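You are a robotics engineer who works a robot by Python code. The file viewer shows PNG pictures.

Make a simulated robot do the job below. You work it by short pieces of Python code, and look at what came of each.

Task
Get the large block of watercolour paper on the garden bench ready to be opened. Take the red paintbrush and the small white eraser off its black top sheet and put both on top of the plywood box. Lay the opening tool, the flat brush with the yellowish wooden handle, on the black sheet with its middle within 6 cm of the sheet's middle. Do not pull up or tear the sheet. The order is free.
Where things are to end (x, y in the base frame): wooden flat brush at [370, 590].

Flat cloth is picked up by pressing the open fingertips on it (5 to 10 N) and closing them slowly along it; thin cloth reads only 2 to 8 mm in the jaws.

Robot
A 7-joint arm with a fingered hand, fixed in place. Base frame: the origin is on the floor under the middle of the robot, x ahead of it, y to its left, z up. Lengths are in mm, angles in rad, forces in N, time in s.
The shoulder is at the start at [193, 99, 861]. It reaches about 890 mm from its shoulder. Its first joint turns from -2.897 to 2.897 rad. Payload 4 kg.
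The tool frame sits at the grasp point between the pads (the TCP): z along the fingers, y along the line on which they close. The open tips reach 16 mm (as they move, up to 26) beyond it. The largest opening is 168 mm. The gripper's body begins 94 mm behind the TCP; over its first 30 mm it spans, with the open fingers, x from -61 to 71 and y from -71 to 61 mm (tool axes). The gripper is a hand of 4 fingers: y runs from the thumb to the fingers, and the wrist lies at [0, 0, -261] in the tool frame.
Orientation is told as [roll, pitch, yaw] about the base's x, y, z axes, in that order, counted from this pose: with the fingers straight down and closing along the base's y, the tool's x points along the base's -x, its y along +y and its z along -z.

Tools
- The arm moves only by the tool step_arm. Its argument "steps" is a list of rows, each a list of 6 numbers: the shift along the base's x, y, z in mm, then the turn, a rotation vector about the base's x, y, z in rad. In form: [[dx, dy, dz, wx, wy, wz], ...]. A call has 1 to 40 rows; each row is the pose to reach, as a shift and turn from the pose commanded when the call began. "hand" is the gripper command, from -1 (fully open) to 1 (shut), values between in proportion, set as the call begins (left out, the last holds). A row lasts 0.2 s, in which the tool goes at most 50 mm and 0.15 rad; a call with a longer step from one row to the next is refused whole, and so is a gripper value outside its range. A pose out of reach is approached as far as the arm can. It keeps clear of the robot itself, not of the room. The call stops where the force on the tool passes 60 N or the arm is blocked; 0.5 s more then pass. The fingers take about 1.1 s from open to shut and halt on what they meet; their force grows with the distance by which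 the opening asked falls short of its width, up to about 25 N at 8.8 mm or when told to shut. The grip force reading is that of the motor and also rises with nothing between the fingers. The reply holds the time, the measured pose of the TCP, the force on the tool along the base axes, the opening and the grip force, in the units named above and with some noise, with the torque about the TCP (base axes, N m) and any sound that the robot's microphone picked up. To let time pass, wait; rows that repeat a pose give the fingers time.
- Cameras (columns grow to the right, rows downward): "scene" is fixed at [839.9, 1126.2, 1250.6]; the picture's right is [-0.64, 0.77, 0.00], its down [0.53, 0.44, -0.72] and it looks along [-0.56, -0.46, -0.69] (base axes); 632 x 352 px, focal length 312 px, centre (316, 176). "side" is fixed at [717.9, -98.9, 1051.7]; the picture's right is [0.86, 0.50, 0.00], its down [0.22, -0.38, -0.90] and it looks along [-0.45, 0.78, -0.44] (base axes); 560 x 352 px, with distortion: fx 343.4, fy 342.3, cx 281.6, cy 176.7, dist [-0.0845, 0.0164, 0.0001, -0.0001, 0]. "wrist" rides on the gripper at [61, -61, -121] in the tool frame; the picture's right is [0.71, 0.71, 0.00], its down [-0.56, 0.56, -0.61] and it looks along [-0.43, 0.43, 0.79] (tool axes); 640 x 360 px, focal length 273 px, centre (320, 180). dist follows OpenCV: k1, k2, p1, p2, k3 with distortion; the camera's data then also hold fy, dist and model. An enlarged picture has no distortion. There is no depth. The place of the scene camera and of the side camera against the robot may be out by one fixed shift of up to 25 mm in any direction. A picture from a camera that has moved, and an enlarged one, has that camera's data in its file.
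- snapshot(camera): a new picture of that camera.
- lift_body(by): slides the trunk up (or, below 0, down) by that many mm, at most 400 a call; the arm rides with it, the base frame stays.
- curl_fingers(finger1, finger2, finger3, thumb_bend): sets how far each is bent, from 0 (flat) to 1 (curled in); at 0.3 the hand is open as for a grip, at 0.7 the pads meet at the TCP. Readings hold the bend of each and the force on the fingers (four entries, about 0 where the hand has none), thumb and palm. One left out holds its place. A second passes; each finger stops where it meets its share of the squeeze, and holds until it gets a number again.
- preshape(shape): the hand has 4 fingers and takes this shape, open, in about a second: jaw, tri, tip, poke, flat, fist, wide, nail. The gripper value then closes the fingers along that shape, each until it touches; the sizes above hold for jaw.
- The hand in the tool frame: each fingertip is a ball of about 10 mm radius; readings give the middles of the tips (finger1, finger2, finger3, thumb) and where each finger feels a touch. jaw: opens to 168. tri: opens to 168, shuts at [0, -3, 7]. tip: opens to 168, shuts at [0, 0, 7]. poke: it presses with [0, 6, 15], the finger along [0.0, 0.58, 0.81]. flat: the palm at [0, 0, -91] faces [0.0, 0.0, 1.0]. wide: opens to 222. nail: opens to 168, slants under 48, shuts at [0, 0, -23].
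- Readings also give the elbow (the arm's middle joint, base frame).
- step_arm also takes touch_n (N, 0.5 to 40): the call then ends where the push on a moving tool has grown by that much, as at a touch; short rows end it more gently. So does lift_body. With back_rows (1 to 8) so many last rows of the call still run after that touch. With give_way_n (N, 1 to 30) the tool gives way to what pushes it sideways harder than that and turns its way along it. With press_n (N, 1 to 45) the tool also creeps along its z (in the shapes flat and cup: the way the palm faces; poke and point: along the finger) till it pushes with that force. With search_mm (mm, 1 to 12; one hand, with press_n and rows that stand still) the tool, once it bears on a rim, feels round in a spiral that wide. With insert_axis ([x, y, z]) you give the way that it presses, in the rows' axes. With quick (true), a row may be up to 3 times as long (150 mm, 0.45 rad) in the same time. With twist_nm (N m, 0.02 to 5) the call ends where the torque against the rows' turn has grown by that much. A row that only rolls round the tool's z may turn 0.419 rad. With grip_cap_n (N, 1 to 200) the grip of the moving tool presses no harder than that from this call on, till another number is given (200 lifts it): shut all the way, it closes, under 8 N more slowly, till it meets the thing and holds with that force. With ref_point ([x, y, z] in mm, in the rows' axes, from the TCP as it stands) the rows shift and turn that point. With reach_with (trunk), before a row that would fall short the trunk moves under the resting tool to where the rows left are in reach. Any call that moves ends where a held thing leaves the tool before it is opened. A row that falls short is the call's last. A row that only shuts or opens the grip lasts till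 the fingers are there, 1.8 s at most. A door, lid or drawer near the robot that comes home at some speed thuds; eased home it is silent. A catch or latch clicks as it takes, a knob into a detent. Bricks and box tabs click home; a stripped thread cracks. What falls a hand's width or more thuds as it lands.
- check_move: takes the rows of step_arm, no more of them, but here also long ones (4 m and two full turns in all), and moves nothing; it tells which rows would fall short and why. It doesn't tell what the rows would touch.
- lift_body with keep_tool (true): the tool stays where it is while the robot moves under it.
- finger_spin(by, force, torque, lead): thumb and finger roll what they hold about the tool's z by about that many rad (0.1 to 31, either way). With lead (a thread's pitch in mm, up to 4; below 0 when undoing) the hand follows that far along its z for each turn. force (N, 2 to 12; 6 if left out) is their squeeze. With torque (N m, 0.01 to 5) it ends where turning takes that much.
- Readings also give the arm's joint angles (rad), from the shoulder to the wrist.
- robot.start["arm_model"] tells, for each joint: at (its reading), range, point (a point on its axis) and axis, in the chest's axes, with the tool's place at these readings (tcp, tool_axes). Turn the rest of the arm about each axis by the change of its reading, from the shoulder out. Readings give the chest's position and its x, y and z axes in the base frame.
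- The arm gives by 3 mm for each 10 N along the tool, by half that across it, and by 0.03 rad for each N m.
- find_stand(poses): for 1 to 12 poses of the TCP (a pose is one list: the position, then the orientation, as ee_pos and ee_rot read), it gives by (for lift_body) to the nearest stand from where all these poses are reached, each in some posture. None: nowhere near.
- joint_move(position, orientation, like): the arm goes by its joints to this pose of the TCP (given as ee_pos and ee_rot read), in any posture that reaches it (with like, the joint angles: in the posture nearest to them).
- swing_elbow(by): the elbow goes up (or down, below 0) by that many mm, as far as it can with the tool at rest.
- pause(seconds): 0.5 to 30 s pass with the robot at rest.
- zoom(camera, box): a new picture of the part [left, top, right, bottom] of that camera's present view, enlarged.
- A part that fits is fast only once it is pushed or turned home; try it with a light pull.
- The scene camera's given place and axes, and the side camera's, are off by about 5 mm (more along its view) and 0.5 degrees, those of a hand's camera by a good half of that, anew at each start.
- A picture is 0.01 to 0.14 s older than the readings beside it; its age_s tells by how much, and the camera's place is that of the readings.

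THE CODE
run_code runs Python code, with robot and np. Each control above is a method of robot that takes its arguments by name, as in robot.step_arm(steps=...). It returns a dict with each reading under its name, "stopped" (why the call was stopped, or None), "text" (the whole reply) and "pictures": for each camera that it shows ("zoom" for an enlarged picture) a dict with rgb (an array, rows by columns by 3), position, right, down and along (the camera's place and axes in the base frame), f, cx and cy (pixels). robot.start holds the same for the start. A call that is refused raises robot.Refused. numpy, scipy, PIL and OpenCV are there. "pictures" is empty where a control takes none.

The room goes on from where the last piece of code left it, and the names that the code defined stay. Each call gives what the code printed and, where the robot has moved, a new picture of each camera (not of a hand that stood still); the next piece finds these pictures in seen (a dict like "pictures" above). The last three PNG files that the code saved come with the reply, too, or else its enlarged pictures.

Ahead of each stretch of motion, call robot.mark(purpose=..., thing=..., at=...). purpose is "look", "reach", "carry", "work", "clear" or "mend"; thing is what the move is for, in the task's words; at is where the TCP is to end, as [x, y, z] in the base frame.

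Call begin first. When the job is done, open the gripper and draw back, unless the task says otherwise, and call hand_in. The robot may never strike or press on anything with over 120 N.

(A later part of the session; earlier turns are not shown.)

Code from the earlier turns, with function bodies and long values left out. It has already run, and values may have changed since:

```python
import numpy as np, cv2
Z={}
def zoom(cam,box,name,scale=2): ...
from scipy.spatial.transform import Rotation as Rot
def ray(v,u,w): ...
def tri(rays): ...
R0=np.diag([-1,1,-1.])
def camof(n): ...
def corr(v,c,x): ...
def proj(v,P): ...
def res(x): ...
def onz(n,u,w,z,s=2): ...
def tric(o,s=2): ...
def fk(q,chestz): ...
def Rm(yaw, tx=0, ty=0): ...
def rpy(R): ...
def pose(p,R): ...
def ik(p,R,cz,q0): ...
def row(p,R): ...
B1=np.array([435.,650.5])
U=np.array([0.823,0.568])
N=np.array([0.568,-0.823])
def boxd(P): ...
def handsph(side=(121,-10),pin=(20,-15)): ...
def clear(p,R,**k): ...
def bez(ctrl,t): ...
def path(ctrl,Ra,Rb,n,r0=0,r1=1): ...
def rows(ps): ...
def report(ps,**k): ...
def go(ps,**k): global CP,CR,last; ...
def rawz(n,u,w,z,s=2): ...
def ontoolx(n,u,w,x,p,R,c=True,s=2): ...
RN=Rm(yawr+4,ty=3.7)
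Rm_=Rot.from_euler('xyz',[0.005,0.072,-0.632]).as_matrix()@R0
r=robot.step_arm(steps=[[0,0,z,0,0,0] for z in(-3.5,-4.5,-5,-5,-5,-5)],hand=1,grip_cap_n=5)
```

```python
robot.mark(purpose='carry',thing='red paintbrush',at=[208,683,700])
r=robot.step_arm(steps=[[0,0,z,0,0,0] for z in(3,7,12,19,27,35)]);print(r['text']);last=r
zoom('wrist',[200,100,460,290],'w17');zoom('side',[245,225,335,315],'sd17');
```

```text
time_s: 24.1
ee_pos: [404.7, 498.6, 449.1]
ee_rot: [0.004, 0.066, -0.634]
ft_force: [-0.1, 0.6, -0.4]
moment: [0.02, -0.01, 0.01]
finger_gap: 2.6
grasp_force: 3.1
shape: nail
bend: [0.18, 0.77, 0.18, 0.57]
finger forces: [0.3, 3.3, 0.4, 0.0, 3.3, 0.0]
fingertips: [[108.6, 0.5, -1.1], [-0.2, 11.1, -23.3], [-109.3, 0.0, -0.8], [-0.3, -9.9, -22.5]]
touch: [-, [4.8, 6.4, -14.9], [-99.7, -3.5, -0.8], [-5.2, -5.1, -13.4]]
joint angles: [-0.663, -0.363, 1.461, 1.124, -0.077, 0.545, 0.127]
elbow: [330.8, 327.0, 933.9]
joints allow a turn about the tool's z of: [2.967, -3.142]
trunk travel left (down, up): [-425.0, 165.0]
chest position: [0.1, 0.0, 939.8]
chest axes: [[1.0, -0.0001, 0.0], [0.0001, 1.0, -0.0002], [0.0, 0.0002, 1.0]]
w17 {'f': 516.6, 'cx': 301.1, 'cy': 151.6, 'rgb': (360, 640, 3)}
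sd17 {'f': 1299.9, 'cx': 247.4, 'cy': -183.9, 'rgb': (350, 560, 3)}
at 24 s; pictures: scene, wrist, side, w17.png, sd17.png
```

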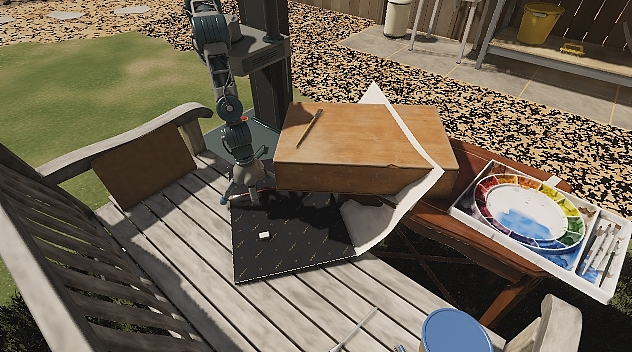

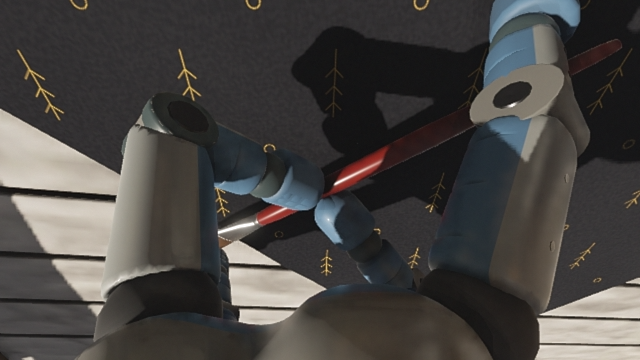

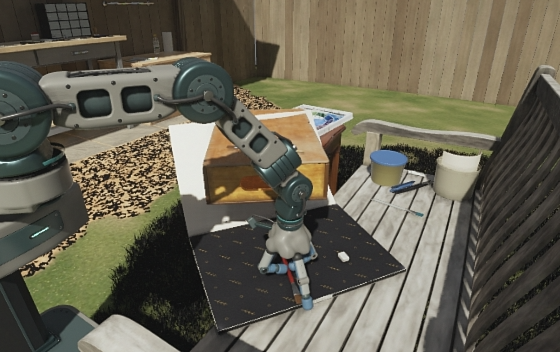

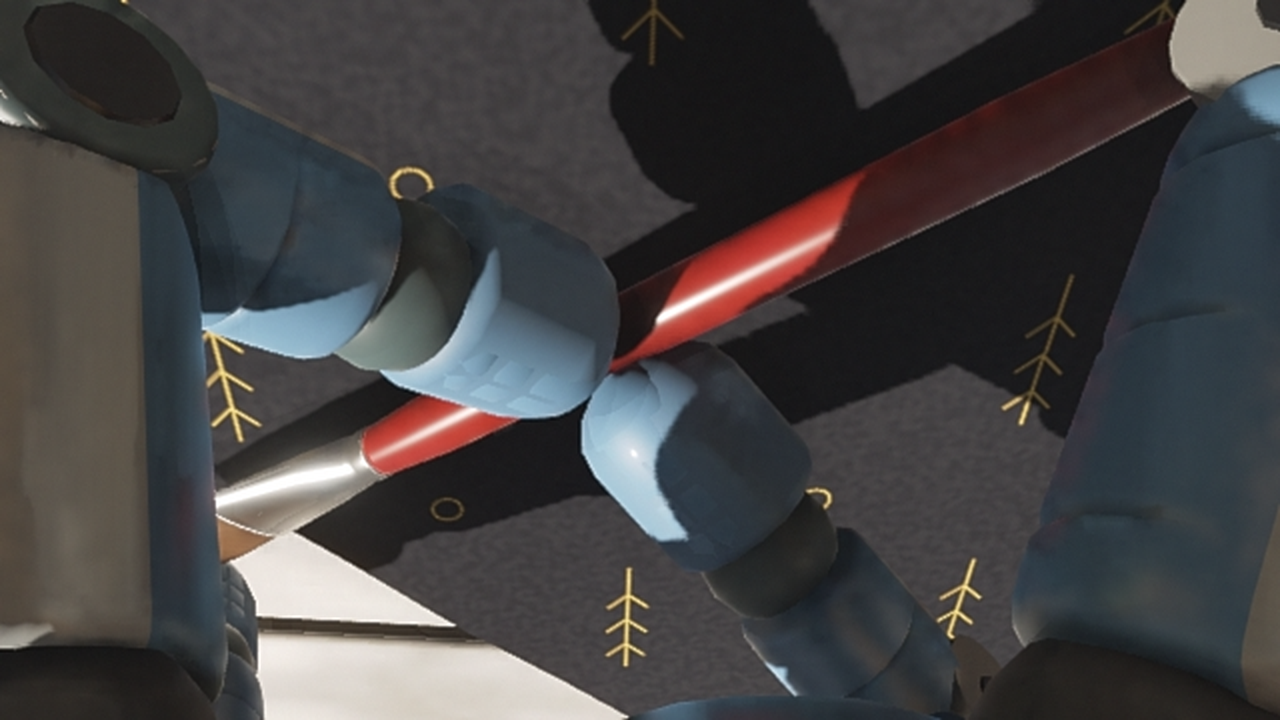

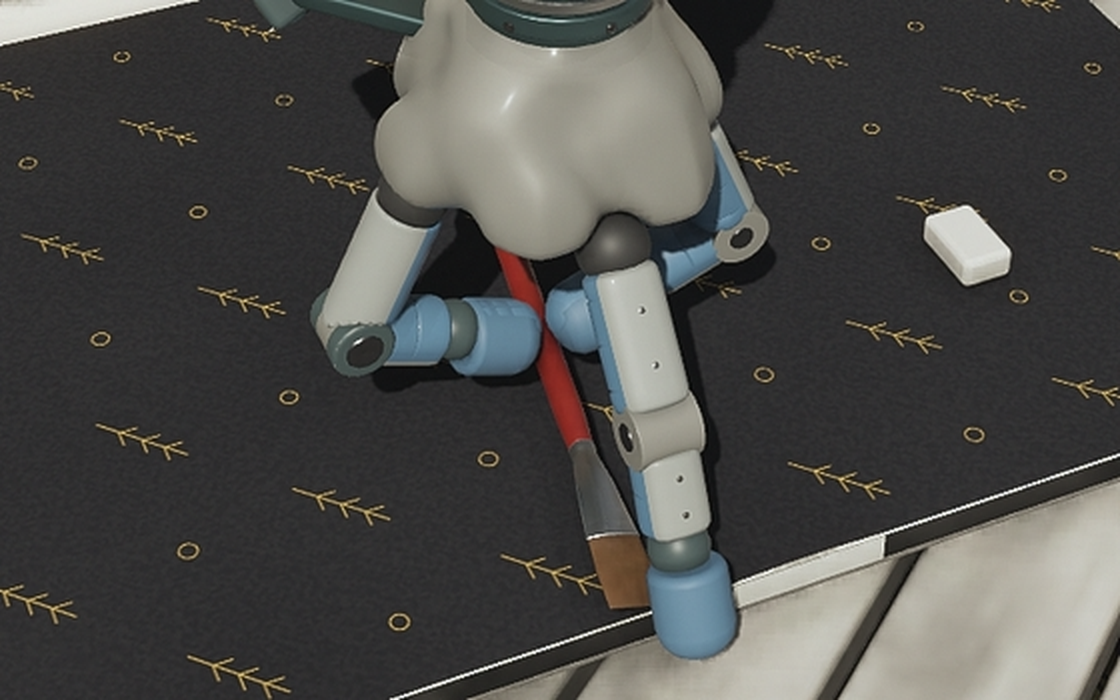

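```python
r=robot.pause(seconds=0.5);print(r['text']);last=r
zoom('wrist',[160,0,640,300],'w18');zoom('side',[245,225,335,315],'sd18');zoom('scene',[200,160,290,210],'sc18');
```

```text
time_s: 24.6
ee_pos: [404.7, 498.6, 448.9]
ee_rot: [0.002, 0.066, -0.632]
ft_force: [0.4, 0.6, -0.4]
mean force: [0.01, -0.19, -0.01]
moment: [0.0, -0.03, 0.0]
finger_gap: 2.5
grasp_force: 2.7
shape: nail
bend: [0.17, 0.77, 0.16, 0.57]
finger forces: [0.3, 3.1, 0.1, 0.1, 2.7, 0.1]
fingertips: [[110.3, 0.7, -1.0], [-0.2, 11.1, -23.3], [-109.3, 0.7, -0.8], [0.4, -10.0, -24.3]]
touch: [[92.6, 10.8, -24.6], [3.3, 4.2, -15.3], -, [-4.5, -4.6, -14.0]]
joint angles: [-0.663, -0.361, 1.461, 1.122, -0.077, 0.546, 0.127]
elbow: [330.8, 327.0, 933.9]
trunk travel left (down, up): [-425.0, 165.0]
chest position: [0.1, 0.0, 939.8]
chest axes: [[1.0, -0.0001, 0.0], [0.0001, 1.0, -0.0002], [0.0, 0.0002, 1.0]]
w18 {'f': 327.2, 'cx': 256.0, 'cy': 216.0, 'rgb': (360, 640, 3)}
sd18 {'f': 1299.9, 'cx': 247.4, 'cy': -183.9, 'rgb': (350, 560, 3)}
sc18 {'f': 2190.1, 'cx': 814.6, 'cy': 112.8, 'rgb': (352, 632, 3)}
at 25 s; pictures: scene, wrist, side, w18.png, sd18.png, sc18.png
```

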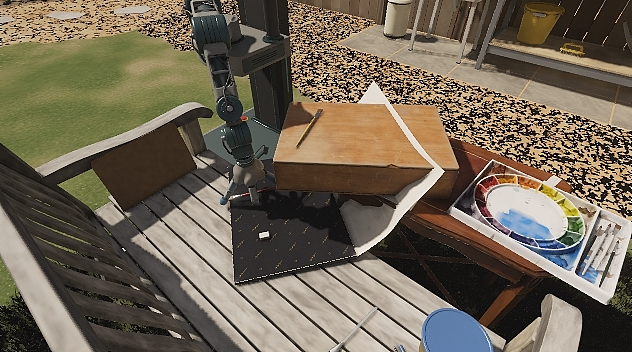

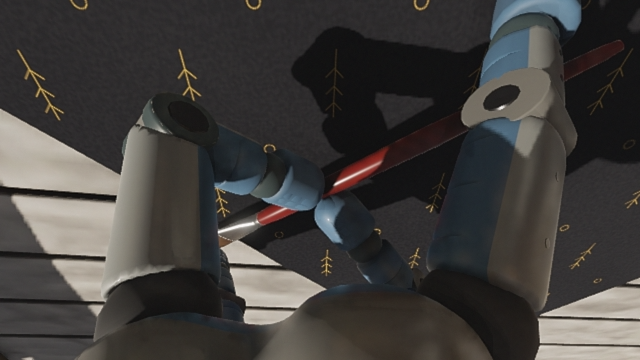

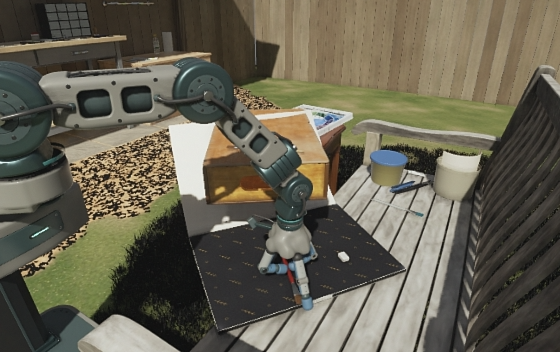

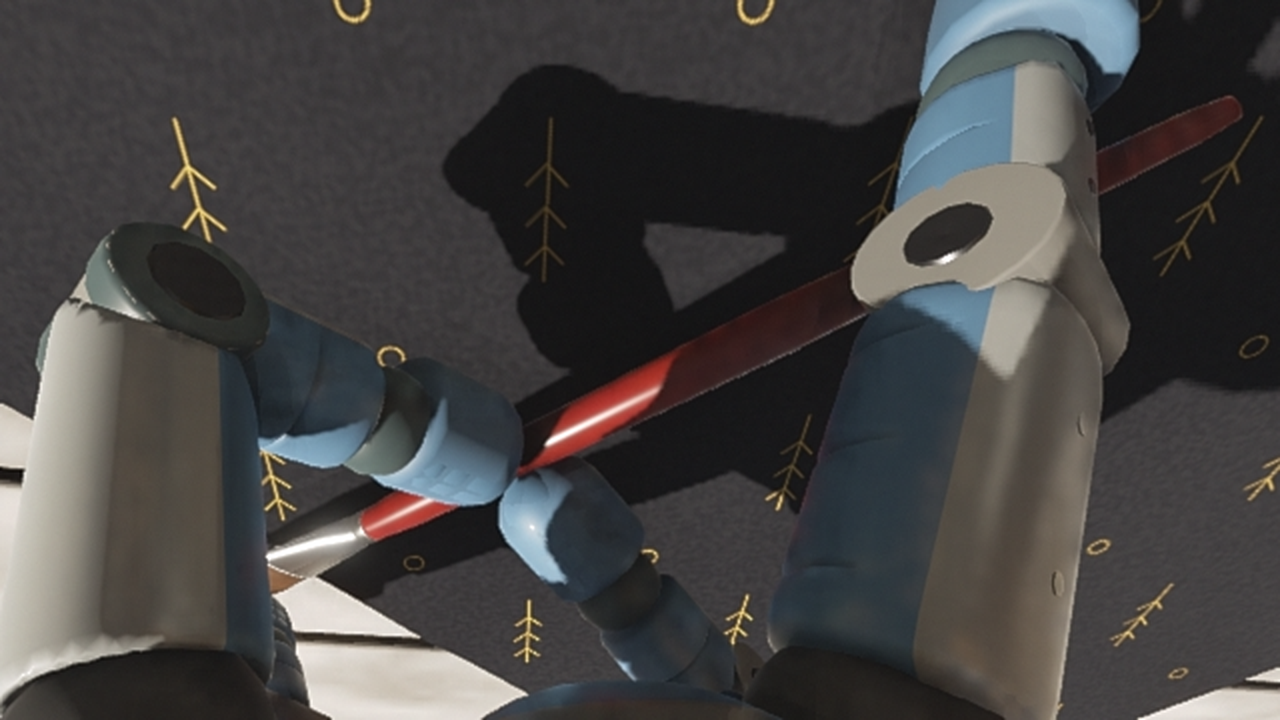

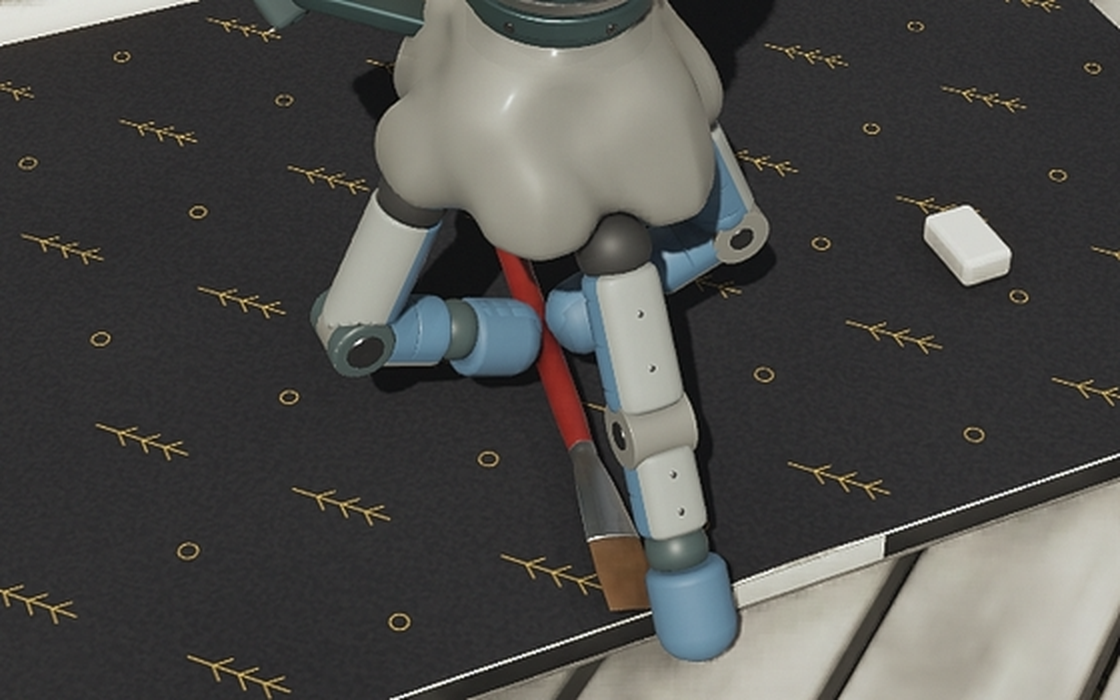

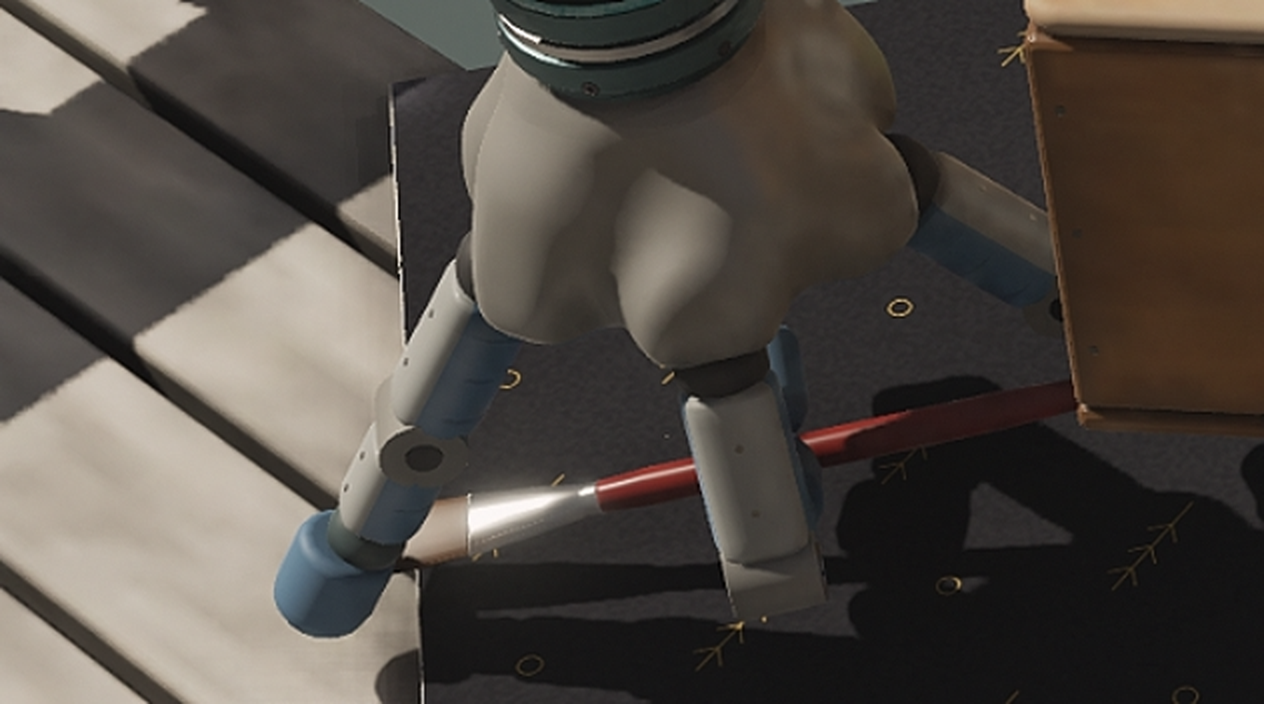

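```python
def cur():
    return np.array(last['ee_pos'],float),Rot.from_euler('xyz',last['ee_rot']).as_matrix()@R0
p,R=cur()
for k,o in[('rfer',[('sc18',598,495),('sd18',580,445)]),('rbr',[('sc18',468,526),('sd18',611,537)])]:
    P,e=tric(o);P=P+[3,1.3,1];print(k,P.round(1),e,(R.T@(P-p)).round(1))
print(ontoolx('w18',1238,107,110,p,R,False),ontoolx('w18',365,524,-46,p,R,False))
print('block shift',onz('sc18',948,585,435)-onz('sc15',939,585,435),onz('sc18',529,665,434)-onz('sc15',521,665,434))
```

```text
rfer [439.5 469.4 457.4] [0.4, 0.4] [-44.6  -3.  -11.5]
rbr [462.9 446.5 450.3] [0.5, 0.5] [-77.4  -7.6  -6.5]
[110.           8.61942449 -39.4936577 ] [-46.          -5.01625     -7.88464767]
block shift [-1.40753833e+00  1.72746231e+00  1.13686838e-13] [-1.23233721e+00  1.51197694e+00 -1.13686838e-13]
at 25 s; pictures: none, as the robot has not moved
```

```python
CP=np.array([404.6,498.6,450.0]);CR=RN
RP=Rm(25)
Pp=np.array([208,682,738.])
ps=path([CP,[440,450,530],[440,420,800],[330,520,830],[215,672,790],Pp],CR,RP,24,0.05,0.8)
report(ps,side=(112,0))
```

```text
[408. 494. 457.] step 9 0.0 (58, [64.0, -64.0, -128.0])
[412. 487. 473.] step 18 0.0 (66, [64.0, -64.0, -128.0])
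[417. 479. 499.] step 27 0.06 (61, [78.0, 0.0, -50.0])
[420. 472. 525.] step 27 0.066 (54, [95.0, 0.0, -25.0])
[421. 468. 551.] step 27 0.066 (46, [112.0, 0.0, 0.0])
[421. 465. 578.] step 27 0.066 (39, [112.0, 0.0, 0.0])
[419. 463. 605.] step 27 0.066 (41, [112.0, 0.0, 0.0])
[416. 464. 632.] step 27 0.066 (44, [112.0, 0.0, 0.0])
[410. 466. 659.] step 27 0.066 (43, [112.0, 0.0, 0.0])
[402. 471. 684.] step 27 0.066 (40, [112.0, 0.0, 0.0])
[392. 479. 708.] step 27 0.066 (34, [112.0, 0.0, 0.0])
[380. 489. 730.] step 27 0.066 (31, [112.0, 0.0, 0.0])
[366. 502. 749.] step 27 0.066 (34, [112.0, 0.0, 0.0])
[350. 518. 764.] step 27 0.066 (42, [112.0, 0.0, 0.0])
[332. 536. 775.] step 27 0.066 (52, [112.0, 0.0, 0.0])
[315. 555. 783.] step 27 0.066 (58, [112.0, 0.0, 0.0])
[297. 575. 786.] step 27 0.066 (62, [-112.0, 0.0, 0.0])
[279. 595. 786.] step 27 0.066 (61, [-112.0, 0.0, 0.0])
[261. 615. 784.] step 27 0.024 (59, [112.0, 0.0, 0.0])
[244. 636. 778.] step 27 0.0 (53, [112.0, 0.0, 0.0])
[228. 656. 768.] step 27 0.0 (43, [112.0, 0.0, 0.0])
[216. 671. 756.] step 23 0.0 (31, [112.0, 0.0, 0.0])
[210. 680. 745.] step 15 0.0 (20, [112.0, 0.0, 0.0])
[208. 682. 738.] step 8 0.0 (13, [112.0, 0.0, 0.0])
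every row is in reach
fingertips at the last pose, as now bent (base frame): [[108.0, 635.0, 739.0], [203.0, 691.0, 761.0], [307.0, 728.0, 739.0], [212.0, 672.0, 762.0]]
at 25 s; pictures: scene, wrist, side
```

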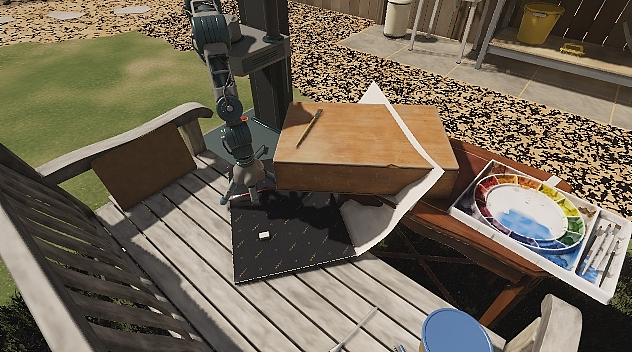

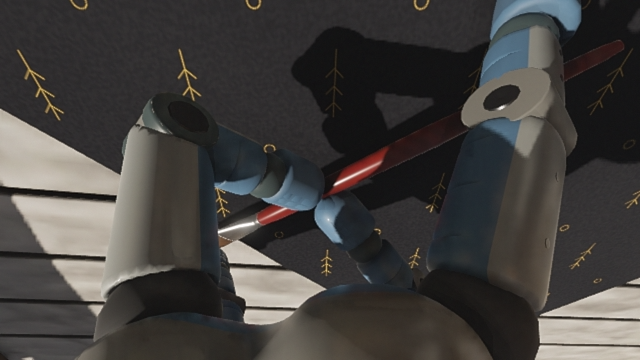

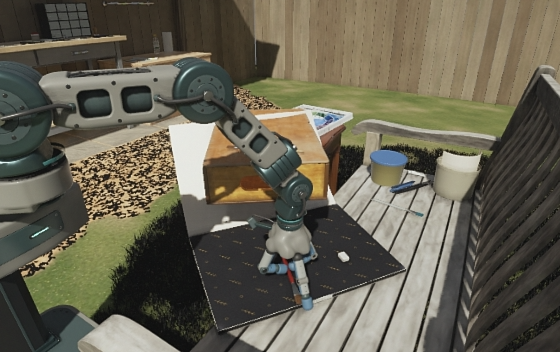

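```python
robot.mark(purpose='carry',thing='red paintbrush',at=[208,682,708])
r=go(ps)
```

```text
time_s: 29.9
ee_pos: [208.1, 682.3, 738.0]
ee_rot: [0.001, 0.002, 0.44]
ft_force: [-0.5, 0.1, 0.4]
moment: [0.04, -0.02, 0.02]
finger_gap: 1.8
grasp_force: 4.3
shape: nail
bend: [0.21, 0.77, 0.21, 0.58]
finger forces: [0.5, 4.1, 0.0, 0.0, 3.5, 0.0]
fingertips: [[105.5, 0.5, 0.5], [-0.2, 11.1, -23.3], [-104.7, -0.6, 1.3], [-1.0, -9.5, -23.3]]
touch: [[88.1, 9.7, -30.9], [5.2, 5.5, -14.9], -, [-4.5, -3.9, -14.4]]
joint angles: [-1.105, -0.328, 1.108, 0.681, -0.01, 1.353, -0.565]
elbow: [170.9, 399.3, 1027.2]
joints allow a turn about the tool's z of: [3.665, -2.967]
trunk travel left (down, up): [-425.0, 165.0]
chest position: [0.1, 0.1, 939.8]
chest axes: [[1.0, 0.0, 0.0], [0.0, 1.0, -0.0003], [0.0, 0.0003, 1.0]]
at 30 s; pictures: scene, wrist, side
```

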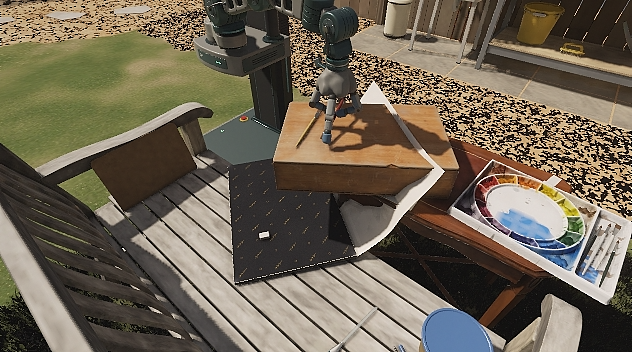

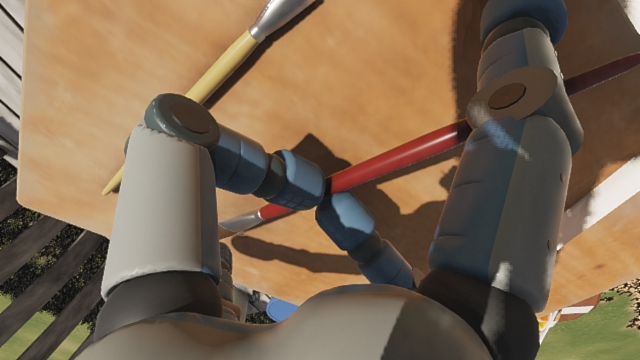

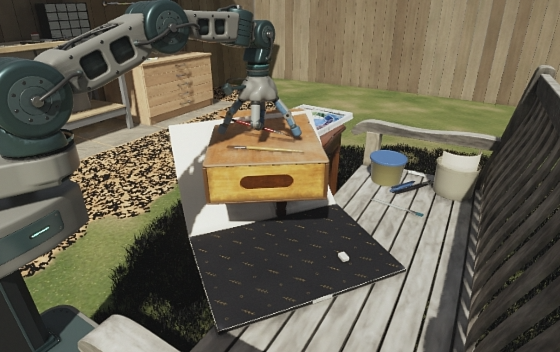

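```python
r=go([(np.array([208,682,z]),RP) for z in(734,730,727)])
r=robot.curl_fingers(finger1=0,finger3=0);print(r['text']);last=r
zoom('side',[200,90,330,165],'sd19');zoom('scene',[280,80,400,160],'sc19');
```

```text
time_s: 30.9
ee_pos: [207.6, 682.5, 727.2]
ee_rot: [0.001, 0.002, 0.44]
ft_force: [0.0, 0.1, 0.3]
moment: [-0.01, 0.02, 0.01]
finger_gap: 1.8
grasp_force: 4.4
shape: nail
bend: [0.21, 0.77, 0.21, 0.58]
finger forces: [0.5, 4.1, 0.0, 0.0, 3.6, 0.0]
fingertips: [[105.5, 0.5, 0.5], [-0.2, 11.1, -23.3], [-104.7, -0.6, 1.3], [-1.0, -9.5, -23.3]]
touch: [[88.4, 9.4, -31.1], [4.6, 5.9, -15.4], -, [-4.6, -3.5, -14.3]]
joint angles: [-1.1, -0.333, 1.122, 0.691, -0.01, 1.328, -0.565]
elbow: [171.2, 396.7, 1021.7]
joints allow a turn about the tool's z of: [3.665, -2.967]
trunk travel left (down, up): [-425.0, 165.0]
chest position: [0.1, 0.2, 939.8]
chest axes: [[1.0, 0.0, 0.0], [0.0, 1.0, -0.0004], [0.0, 0.0004, 1.0]]
time_s: 31.8
ee_pos: [207.6, 682.6, 727.6]
ee_rot: [0.003, 0.002, 0.44]
ft_force: [-0.3, -0.4, 0.4]
mean force: [0.27, 0.15, -0.19]
moment: [-0.01, 0.0, 0.02]
finger_gap: 101.5
grasp_force: 3.2
shape: fingers
bend: [0.13, 0.77, 0.14, 0.58]
finger forces: [0.3, 3.5, 0.0, 0.1, 3.1, 0.0]
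fingertips: [[114.3, 0.0, -4.4], [-0.2, 11.1, -23.3], [-114.1, 0.2, -5.1], [-1.0, -9.5, -23.3]]
touch: [-, [5.0, 5.4, -14.3], -, [-5.0, -3.4, -14.4]]
joint angles: [-1.1, -0.333, 1.122, 0.693, -0.01, 1.326, -0.565]
elbow: [171.2, 396.7, 1021.7]
trunk travel left (down, up): [-425.0, 165.0]
chest position: [0.1, 0.1, 939.8]
chest axes: [[1.0, 0.0, 0.0], [0.0, 1.0, -0.0003], [0.0, 0.0003, 1.0]]
sd19 {'f': 1466.3, 'cx': 351.9, 'cy': 387.5, 'rgb': (350, 560, 3)}
sc19 {'f': 1372.3, 'cx': 210.4, 'cy': 422.4, 'rgb': (352, 632, 3)}
at 32 s; pictures: scene, wrist, side, sd19.png, sc19.png
```

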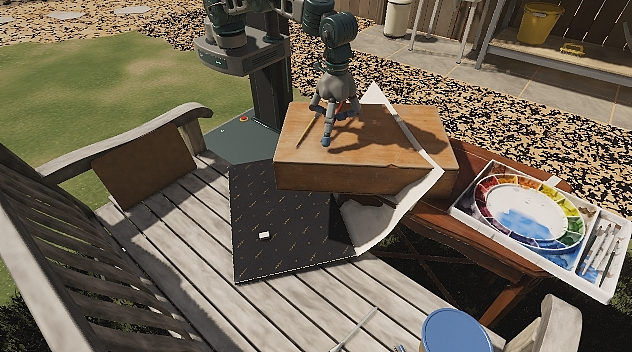

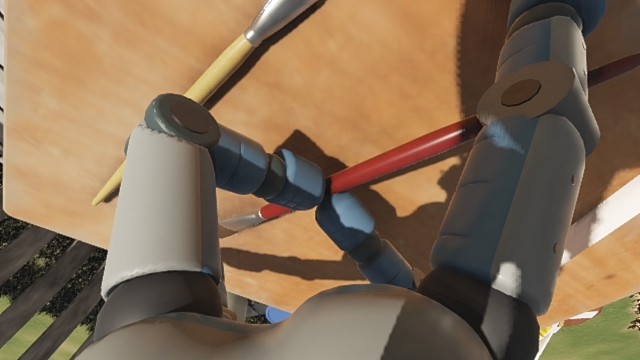

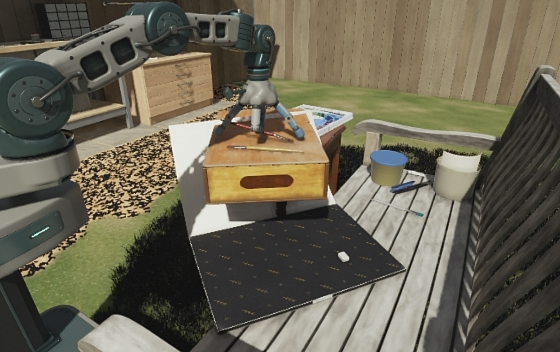

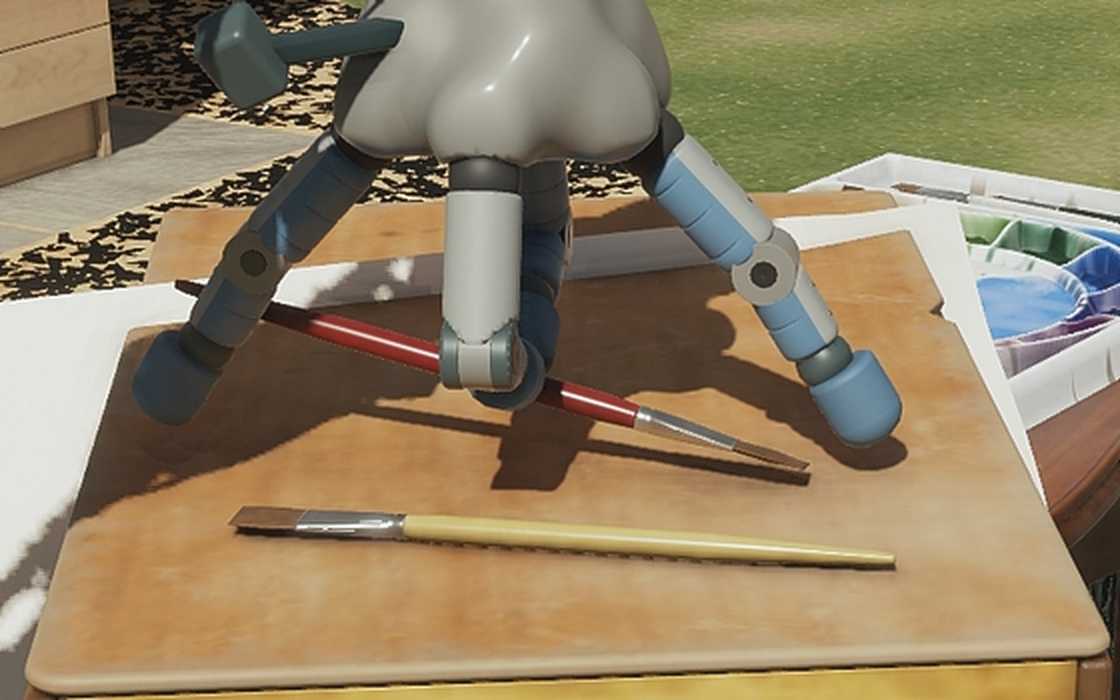

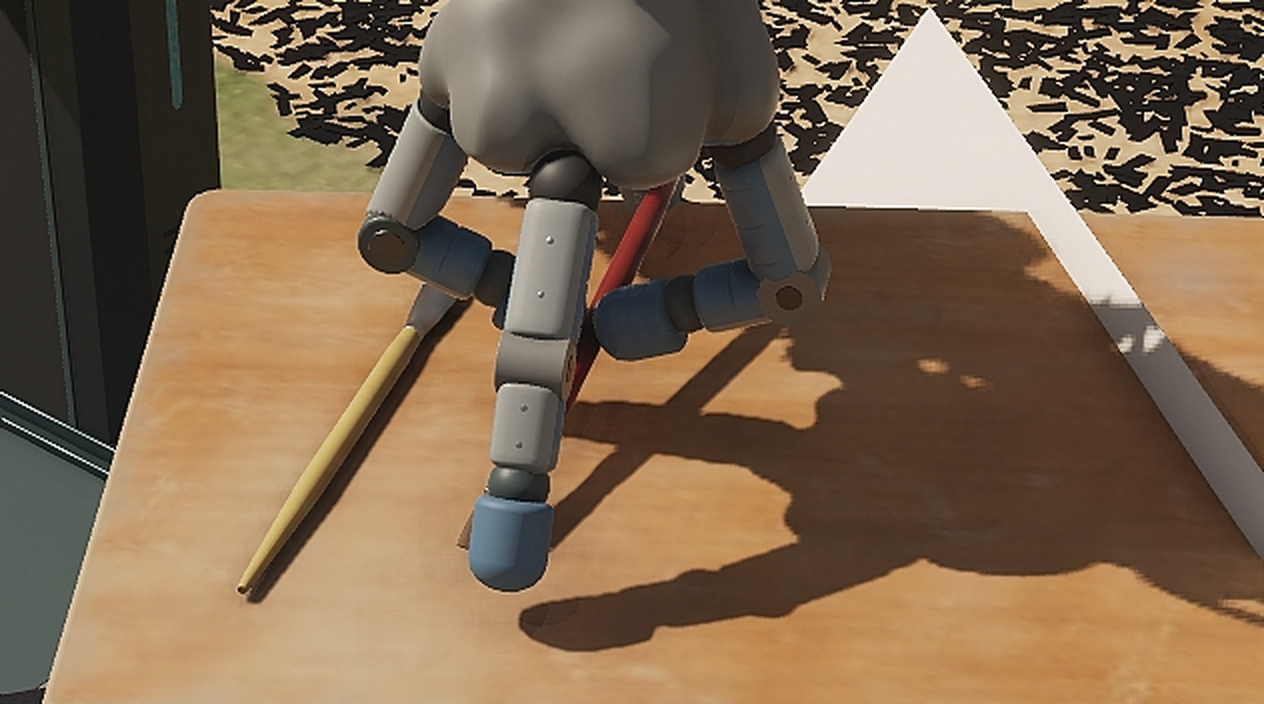

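```python
r=go([(np.array([208,682,z]),RP) for z in(724,720,716,713,710,707,704,701)],touch_n=2.5)
zoom('side',[200,90,330,165],'sd20');
```

```text
time_s: 33.4
ee_pos: [208.9, 681.3, 714.6]
ee_rot: [0.002, 0.003, 0.436]
ft_force: [-0.2, -0.3, 0.1]
moment: [-0.02, -0.01, 0.0]
finger_gap: 107.8
grasp_force: 3.5
shape: fingers
bend: [0.07, 0.77, 0.06, 0.58]
finger forces: [0.2, 3.5, 0.1, 0.0, 2.9, 0.0]
fingertips: [[121.4, 0.3, -10.0], [-0.2, 11.1, -23.3], [-122.2, 0.3, -12.2], [-1.0, -9.5, -23.3]]
touch: [-, [5.2, 5.5, -15.6], -, [-4.9, -3.5, -14.6]]
joint angles: [-1.094, -0.342, 1.138, 0.709, -0.007, 1.295, -0.565]
elbow: [170.2, 398.8, 1019.5]
joints allow a turn about the tool's z of: [3.665, -2.967]
trunk travel left (down, up): [-425.0, 165.0]
chest position: [0.2, 0.0, 939.8]
chest axes: [[1.0, 0.0, -0.0001], [0.0, 1.0, -0.0002], [0.0001, 0.0002, 1.0]]
stopped in row 6: the force on the tool changed by as much as was asked; the commanded pose now lies on the row's line, as far along as the tool got
sd20 {'f': 1466.3, 'cx': 351.9, 'cy': 387.5, 'rgb': (350, 560, 3)}
at 33 s; pictures: scene, wrist, side, sd20.png
```

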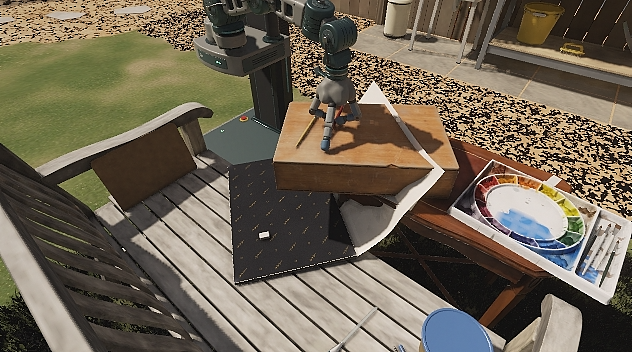

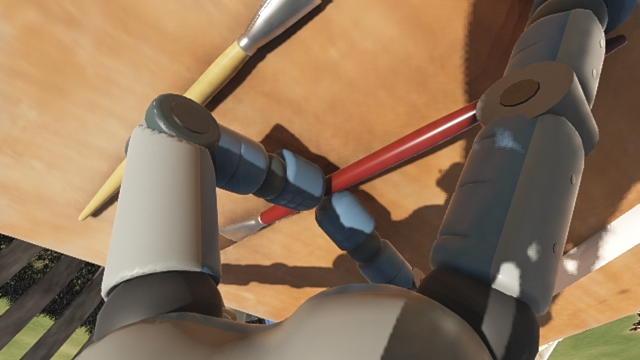

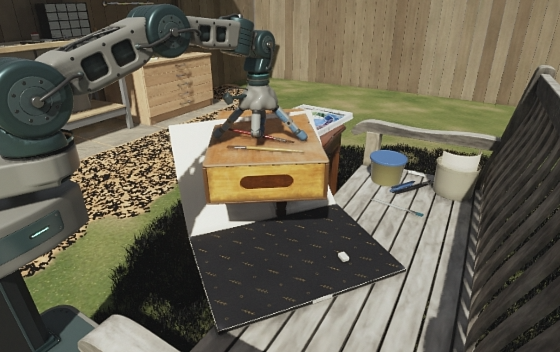

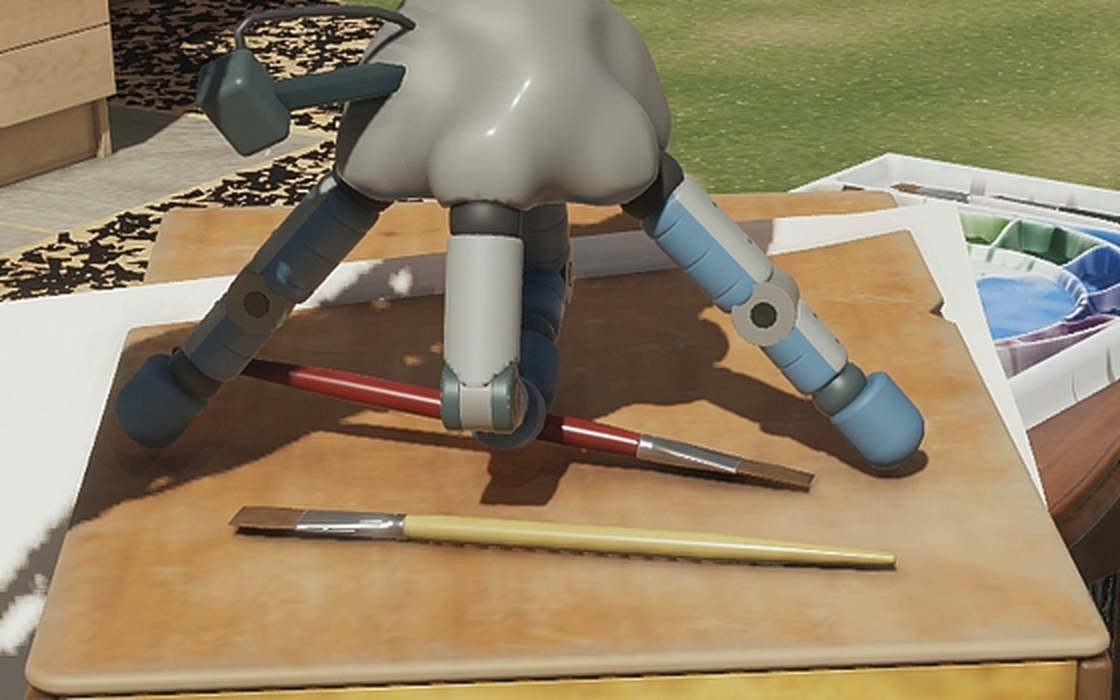

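```python
r=go([(np.array([208.5,681.5,z]),RP) for z in(713,711,709.5,708,706.5,705,703.5)],touch_n=4)
robot.mark(purpose='clear',thing='red paintbrush',at=[208,682,745])
r=robot.step_arm(steps=[[0,0,0,0,0,0]]*2,hand=0.72,grip_cap_n=200);print(r['text']);last=r
zoom('side',[200,90,330,165],'sd21');
```

```text
time_s: 35.7
ee_pos: [207.4, 681.0, 706.9]
ee_rot: [0.002, 0.0, 0.438]
ft_force: [0.0, -0.6, 1.1]
moment: [0.02, -0.1, 0.02]
finger_gap: 112.6
grasp_force: 3.8
shape: fingers
bend: [0.0, 0.77, 0.0, 0.58]
finger forces: [0.4, 2.9, 1.0, 0.0, 2.5, 0.0]
fingertips: [[127.2, -0.4, -15.2], [-0.2, 11.1, -23.3], [-127.0, -0.1, -16.0], [-0.3, -10.3, -23.8]]
touch: [[122.0, 3.7, -13.2], [5.1, 6.2, -14.6], [-126.3, 0.3, -6.3], [-5.2, -3.8, -14.9]]
joint angles: [-1.093, -0.346, 1.15, 0.714, -0.003, 1.276, -0.567]
elbow: [169.3, 397.2, 1015.5]
joints allow a turn about the tool's z of: [3.665, -2.443]
trunk travel left (down, up): [-425.0, 165.0]
chest position: [0.1, 0.0, 939.8]
chest axes: [[1.0, 0.0, 0.0001], [0.0, 1.0, -0.0002], [-0.0001, 0.0002, 1.0]]
stopped in row 7: the force on the tool changed by as much as was asked; the commanded pose now lies on the row's line, as far along as the tool got
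time_s: 37.2
ee_pos: [209.0, 682.1, 706.5]
ee_rot: [0.004, -0.003, 0.437]
ft_force: [0.9, 0.1, 2.6]
mean force: [-0.22, 0.16, 1.26]
moment: [0.02, -0.03, 0.04]
finger_gap: 23.6
grasp_force: 0.0
shape: nail
bend: [0.01, 0.72, 0.02, 0.48]
finger forces: [1.2, 0.0, 1.5, 0.0, 0.1, 0.0]
fingertips: [[126.5, -0.1, -14.6], [0.1, 20.7, -24.0], [-124.8, -0.2, -14.9], [-0.4, -20.3, -23.7]]
touch: [[126.0, 0.6, -6.1], -, [-125.5, -0.5, -6.0], -]
joint angles: [-1.087, -0.354, 1.143, 0.724, 0.007, 1.271, -0.574]
elbow: [168.5, 400.9, 1014.4]
joints allow a turn about the tool's z of: [3.665, -2.443]
trunk travel left (down, up): [-425.0, 165.0]
chest position: [0.0, -0.1, 939.9]
chest axes: [[1.0, 0.0, 0.0001], [0.0, 1.0, -0.0001], [-0.0001, 0.0001, 1.0]]
sd21 {'f': 1466.3, 'cx': 351.9, 'cy': 387.5, 'rgb': (350, 560, 3)}
at 37 s; pictures: scene, wrist, side, sd21.png
```

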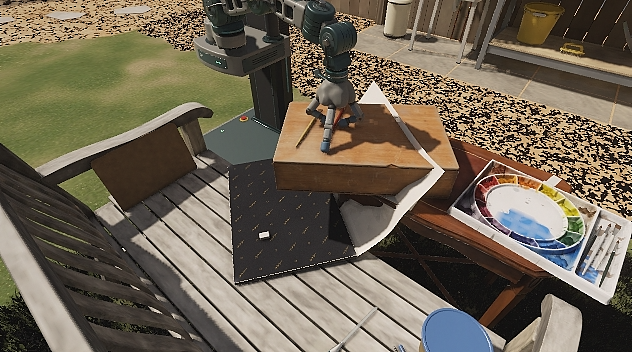

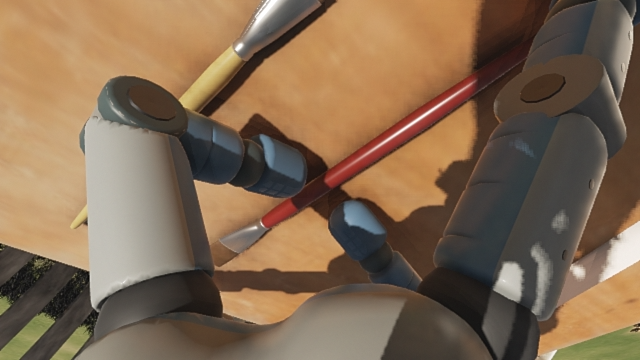

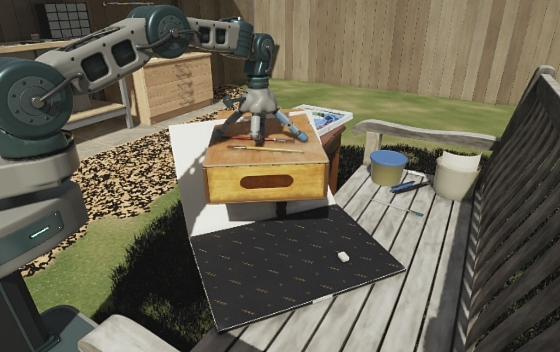

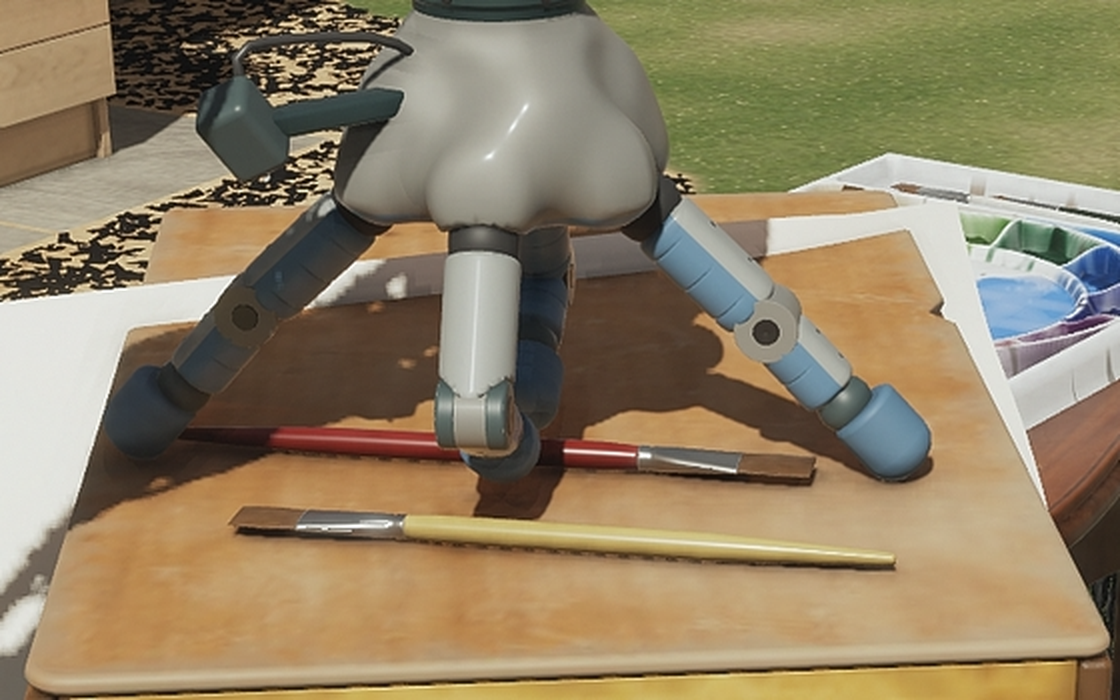

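```python
zoom('wrist',[40,0,400,240],'w22')
zw=716.8
for k,pp in[('neck',(2*(1.5*(239-220)+320),2*1.5*50)),]: pass
v=seen['wrist'];Z['wn']=v
print('wrist neck',rawz('wn',239,50,zw,1).round(1),'tip',rawz('wn',73,226,717.5,1).round(1),'mid',rawz('wn',195,96,zw,1).round(1))
for z in(710,711.5):
    print(z)
    for n,pp in[('sc2',(200,127)),('sc2',(400,133)),('sc2',(570,138)),('sc2',(728,142)),('sd19',(128,330)),('sd19',(75,505)),('sd19',(33,650)),('sd2',(219,157)),('sd2',(155,375))]:
        P=onz(n,*pp,z);print(n,P.round(1),'u',round((P[:2]-B1)@U,1),'v',round(-(P[:2]-B1)@N,1))
```

```text
w22 {'f': 409.0, 'cx': 470.0, 'cy': 270.0, 'rgb': (360, 640, 3)}
wrist neck [215.5 613.5 716.8] tip [358.2 664.9 717.5] mid [242.  622.8 716.8]
710
sc2 [175.9 489.2 710. ] u -304.8 v 14.4
sc2 [109.6 581.9 710. ] u -306.8 v 128.4
sc2 [ 53.7 659.7 710. ] u -308.6 v 224.2
sc2 [  1.6 731.1 710. ] u -310.9 v 312.5
sd19 [  1.3 730.1 710. ] u -311.7 v 311.9
sd19 [107.6 578.2 710. ] u -310.6 v 126.5
sd19 [174.6 483.2 710. ] u -309.3 v 10.3
sd2 [  1.  729.7 710. ] u -312.2 v 311.7
sd2 [168.2 492.2 710. ] u -309.5 v 21.3
711.5
sc2 [177.8 491.  711.5] u -302.3 v 14.8
sc2 [111.6 583.4 711.5] u -304.2 v 128.5
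sc2 [ 55.9 661.1 711.5] u -306.0 v 224.0
sc2 [  3.9 732.2 711.5] u -308.3 v 312.1
sd19 [  4.5 726.5 711.5] u -311.1 v 307.1
sd19 [110.3 575.2 711.5] u -310.0 v 122.5
sd19 [177.  480.7 711.5] u -308.7 v 6.8
sd2 [  4.2 726.  711.5] u -311.6 v 306.9
sd2 [170.7 489.6 711.5] u -308.9 v 17.7
at 37 s; pictures: w22.png
```

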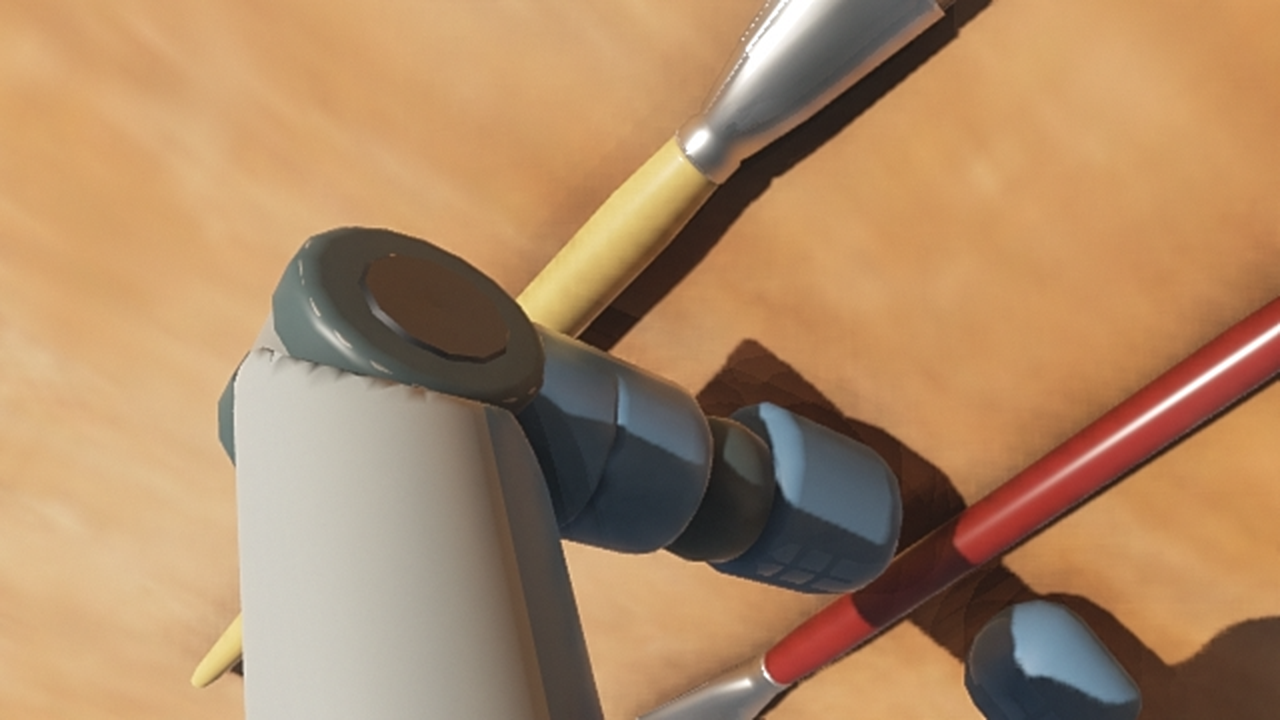

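```python
CP=np.array([208.5,681.7,706.0]);CR=RP
Gw=np.array([220,614.7,711.5]);RW=Rm(29,ty=-3.3)
TW=Gw-RW@np.array([0,0,-13.7]);print(TW)
robot.mark(purpose='reach',thing='wooden flat brush',at=TW.round().tolist())
ps=path([CP,CP+[0,0,50],TW+[0,0,62],TW+[0,0,22]],CR,RW,9,0.2,0.9)
report(ps)
r=go(ps)
zoom('wrist',[160,60,520,280],'w23');zoom('side',[170,95,300,175],'sd23');
```

```text
[220.68974886 615.08233404 697.82271711]
[209. 681. 711.] step 5 0.0 (-4, [121.0, 0.0, -10.0])
[209. 679. 722.] step 11 0.0 (7, [121.0, 0.0, -10.0])
[210. 671. 735.] step 16 0.013 (19, [121.0, 0.0, -10.0])
[213. 658. 744.] step 16 0.019 (27, [121.0, 0.0, -10.0])
[216. 642. 747.] step 16 0.019 (28, [121.0, 0.0, -10.0])
[218. 627. 743.] step 16 0.019 (22, [121.0, 0.0, -10.0])
[220. 618. 733.] step 14 0.017 (12, [121.0, 0.0, -10.0])
[221. 615. 724.] step 9 0.004 (3, [121.0, 0.0, -10.0])
[221. 615. 720.] step 5 0.0 (-1, [121.0, 0.0, -10.0])
every row is in reach
fingertips at the last pose, as now bent (base frame): [[109.0, 553.0, 726.0], [208.0, 633.0, 742.0], [327.0, 676.0, 741.0], [228.0, 596.0, 743.0]]
time_s: 39.5
ee_pos: [218.9, 614.7, 717.6]
ee_rot: [-0.003, -0.057, 0.508]
ft_force: [-0.4, 0.1, 0.8]
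moment: [-0.02, 0.03, -0.01]
finger_gap: 23.6
grasp_force: 0.0
shape: nail
bend: [0.04, 0.72, 0.05, 0.48]
finger forces: [0.1, 0.0, 0.0, 0.1, 0.0, 0.0]
fingertips: [[124.9, 0.2, -12.5], [0.1, 20.7, -24.0], [-123.3, -0.5, -12.4], [-0.4, -20.3, -23.7]]
joint angles: [-0.834, -0.681, 0.843, 1.244, 0.096, 1.023, -0.646]
elbow: [180.7, 343.4, 1087.3]
joints allow a turn about the tool's z of: [3.665, -2.269]
trunk travel left (down, up): [-425.0, 165.0]
chest position: [0.1, 0.1, 939.8]
chest axes: [[1.0, 0.0, 0.0], [0.0, 1.0, -0.0003], [0.0, 0.0003, 1.0]]
w23 {'f': 446.2, 'cx': 287.3, 'cy': 196.4, 'rgb': (360, 640, 3)}
sd23 {'f': 1461.4, 'cx': 481.3, 'cy': 355.5, 'rgb': (350, 560, 3)}
at 39 s; pictures: scene, wrist, side, w23.png, sd23.png
```

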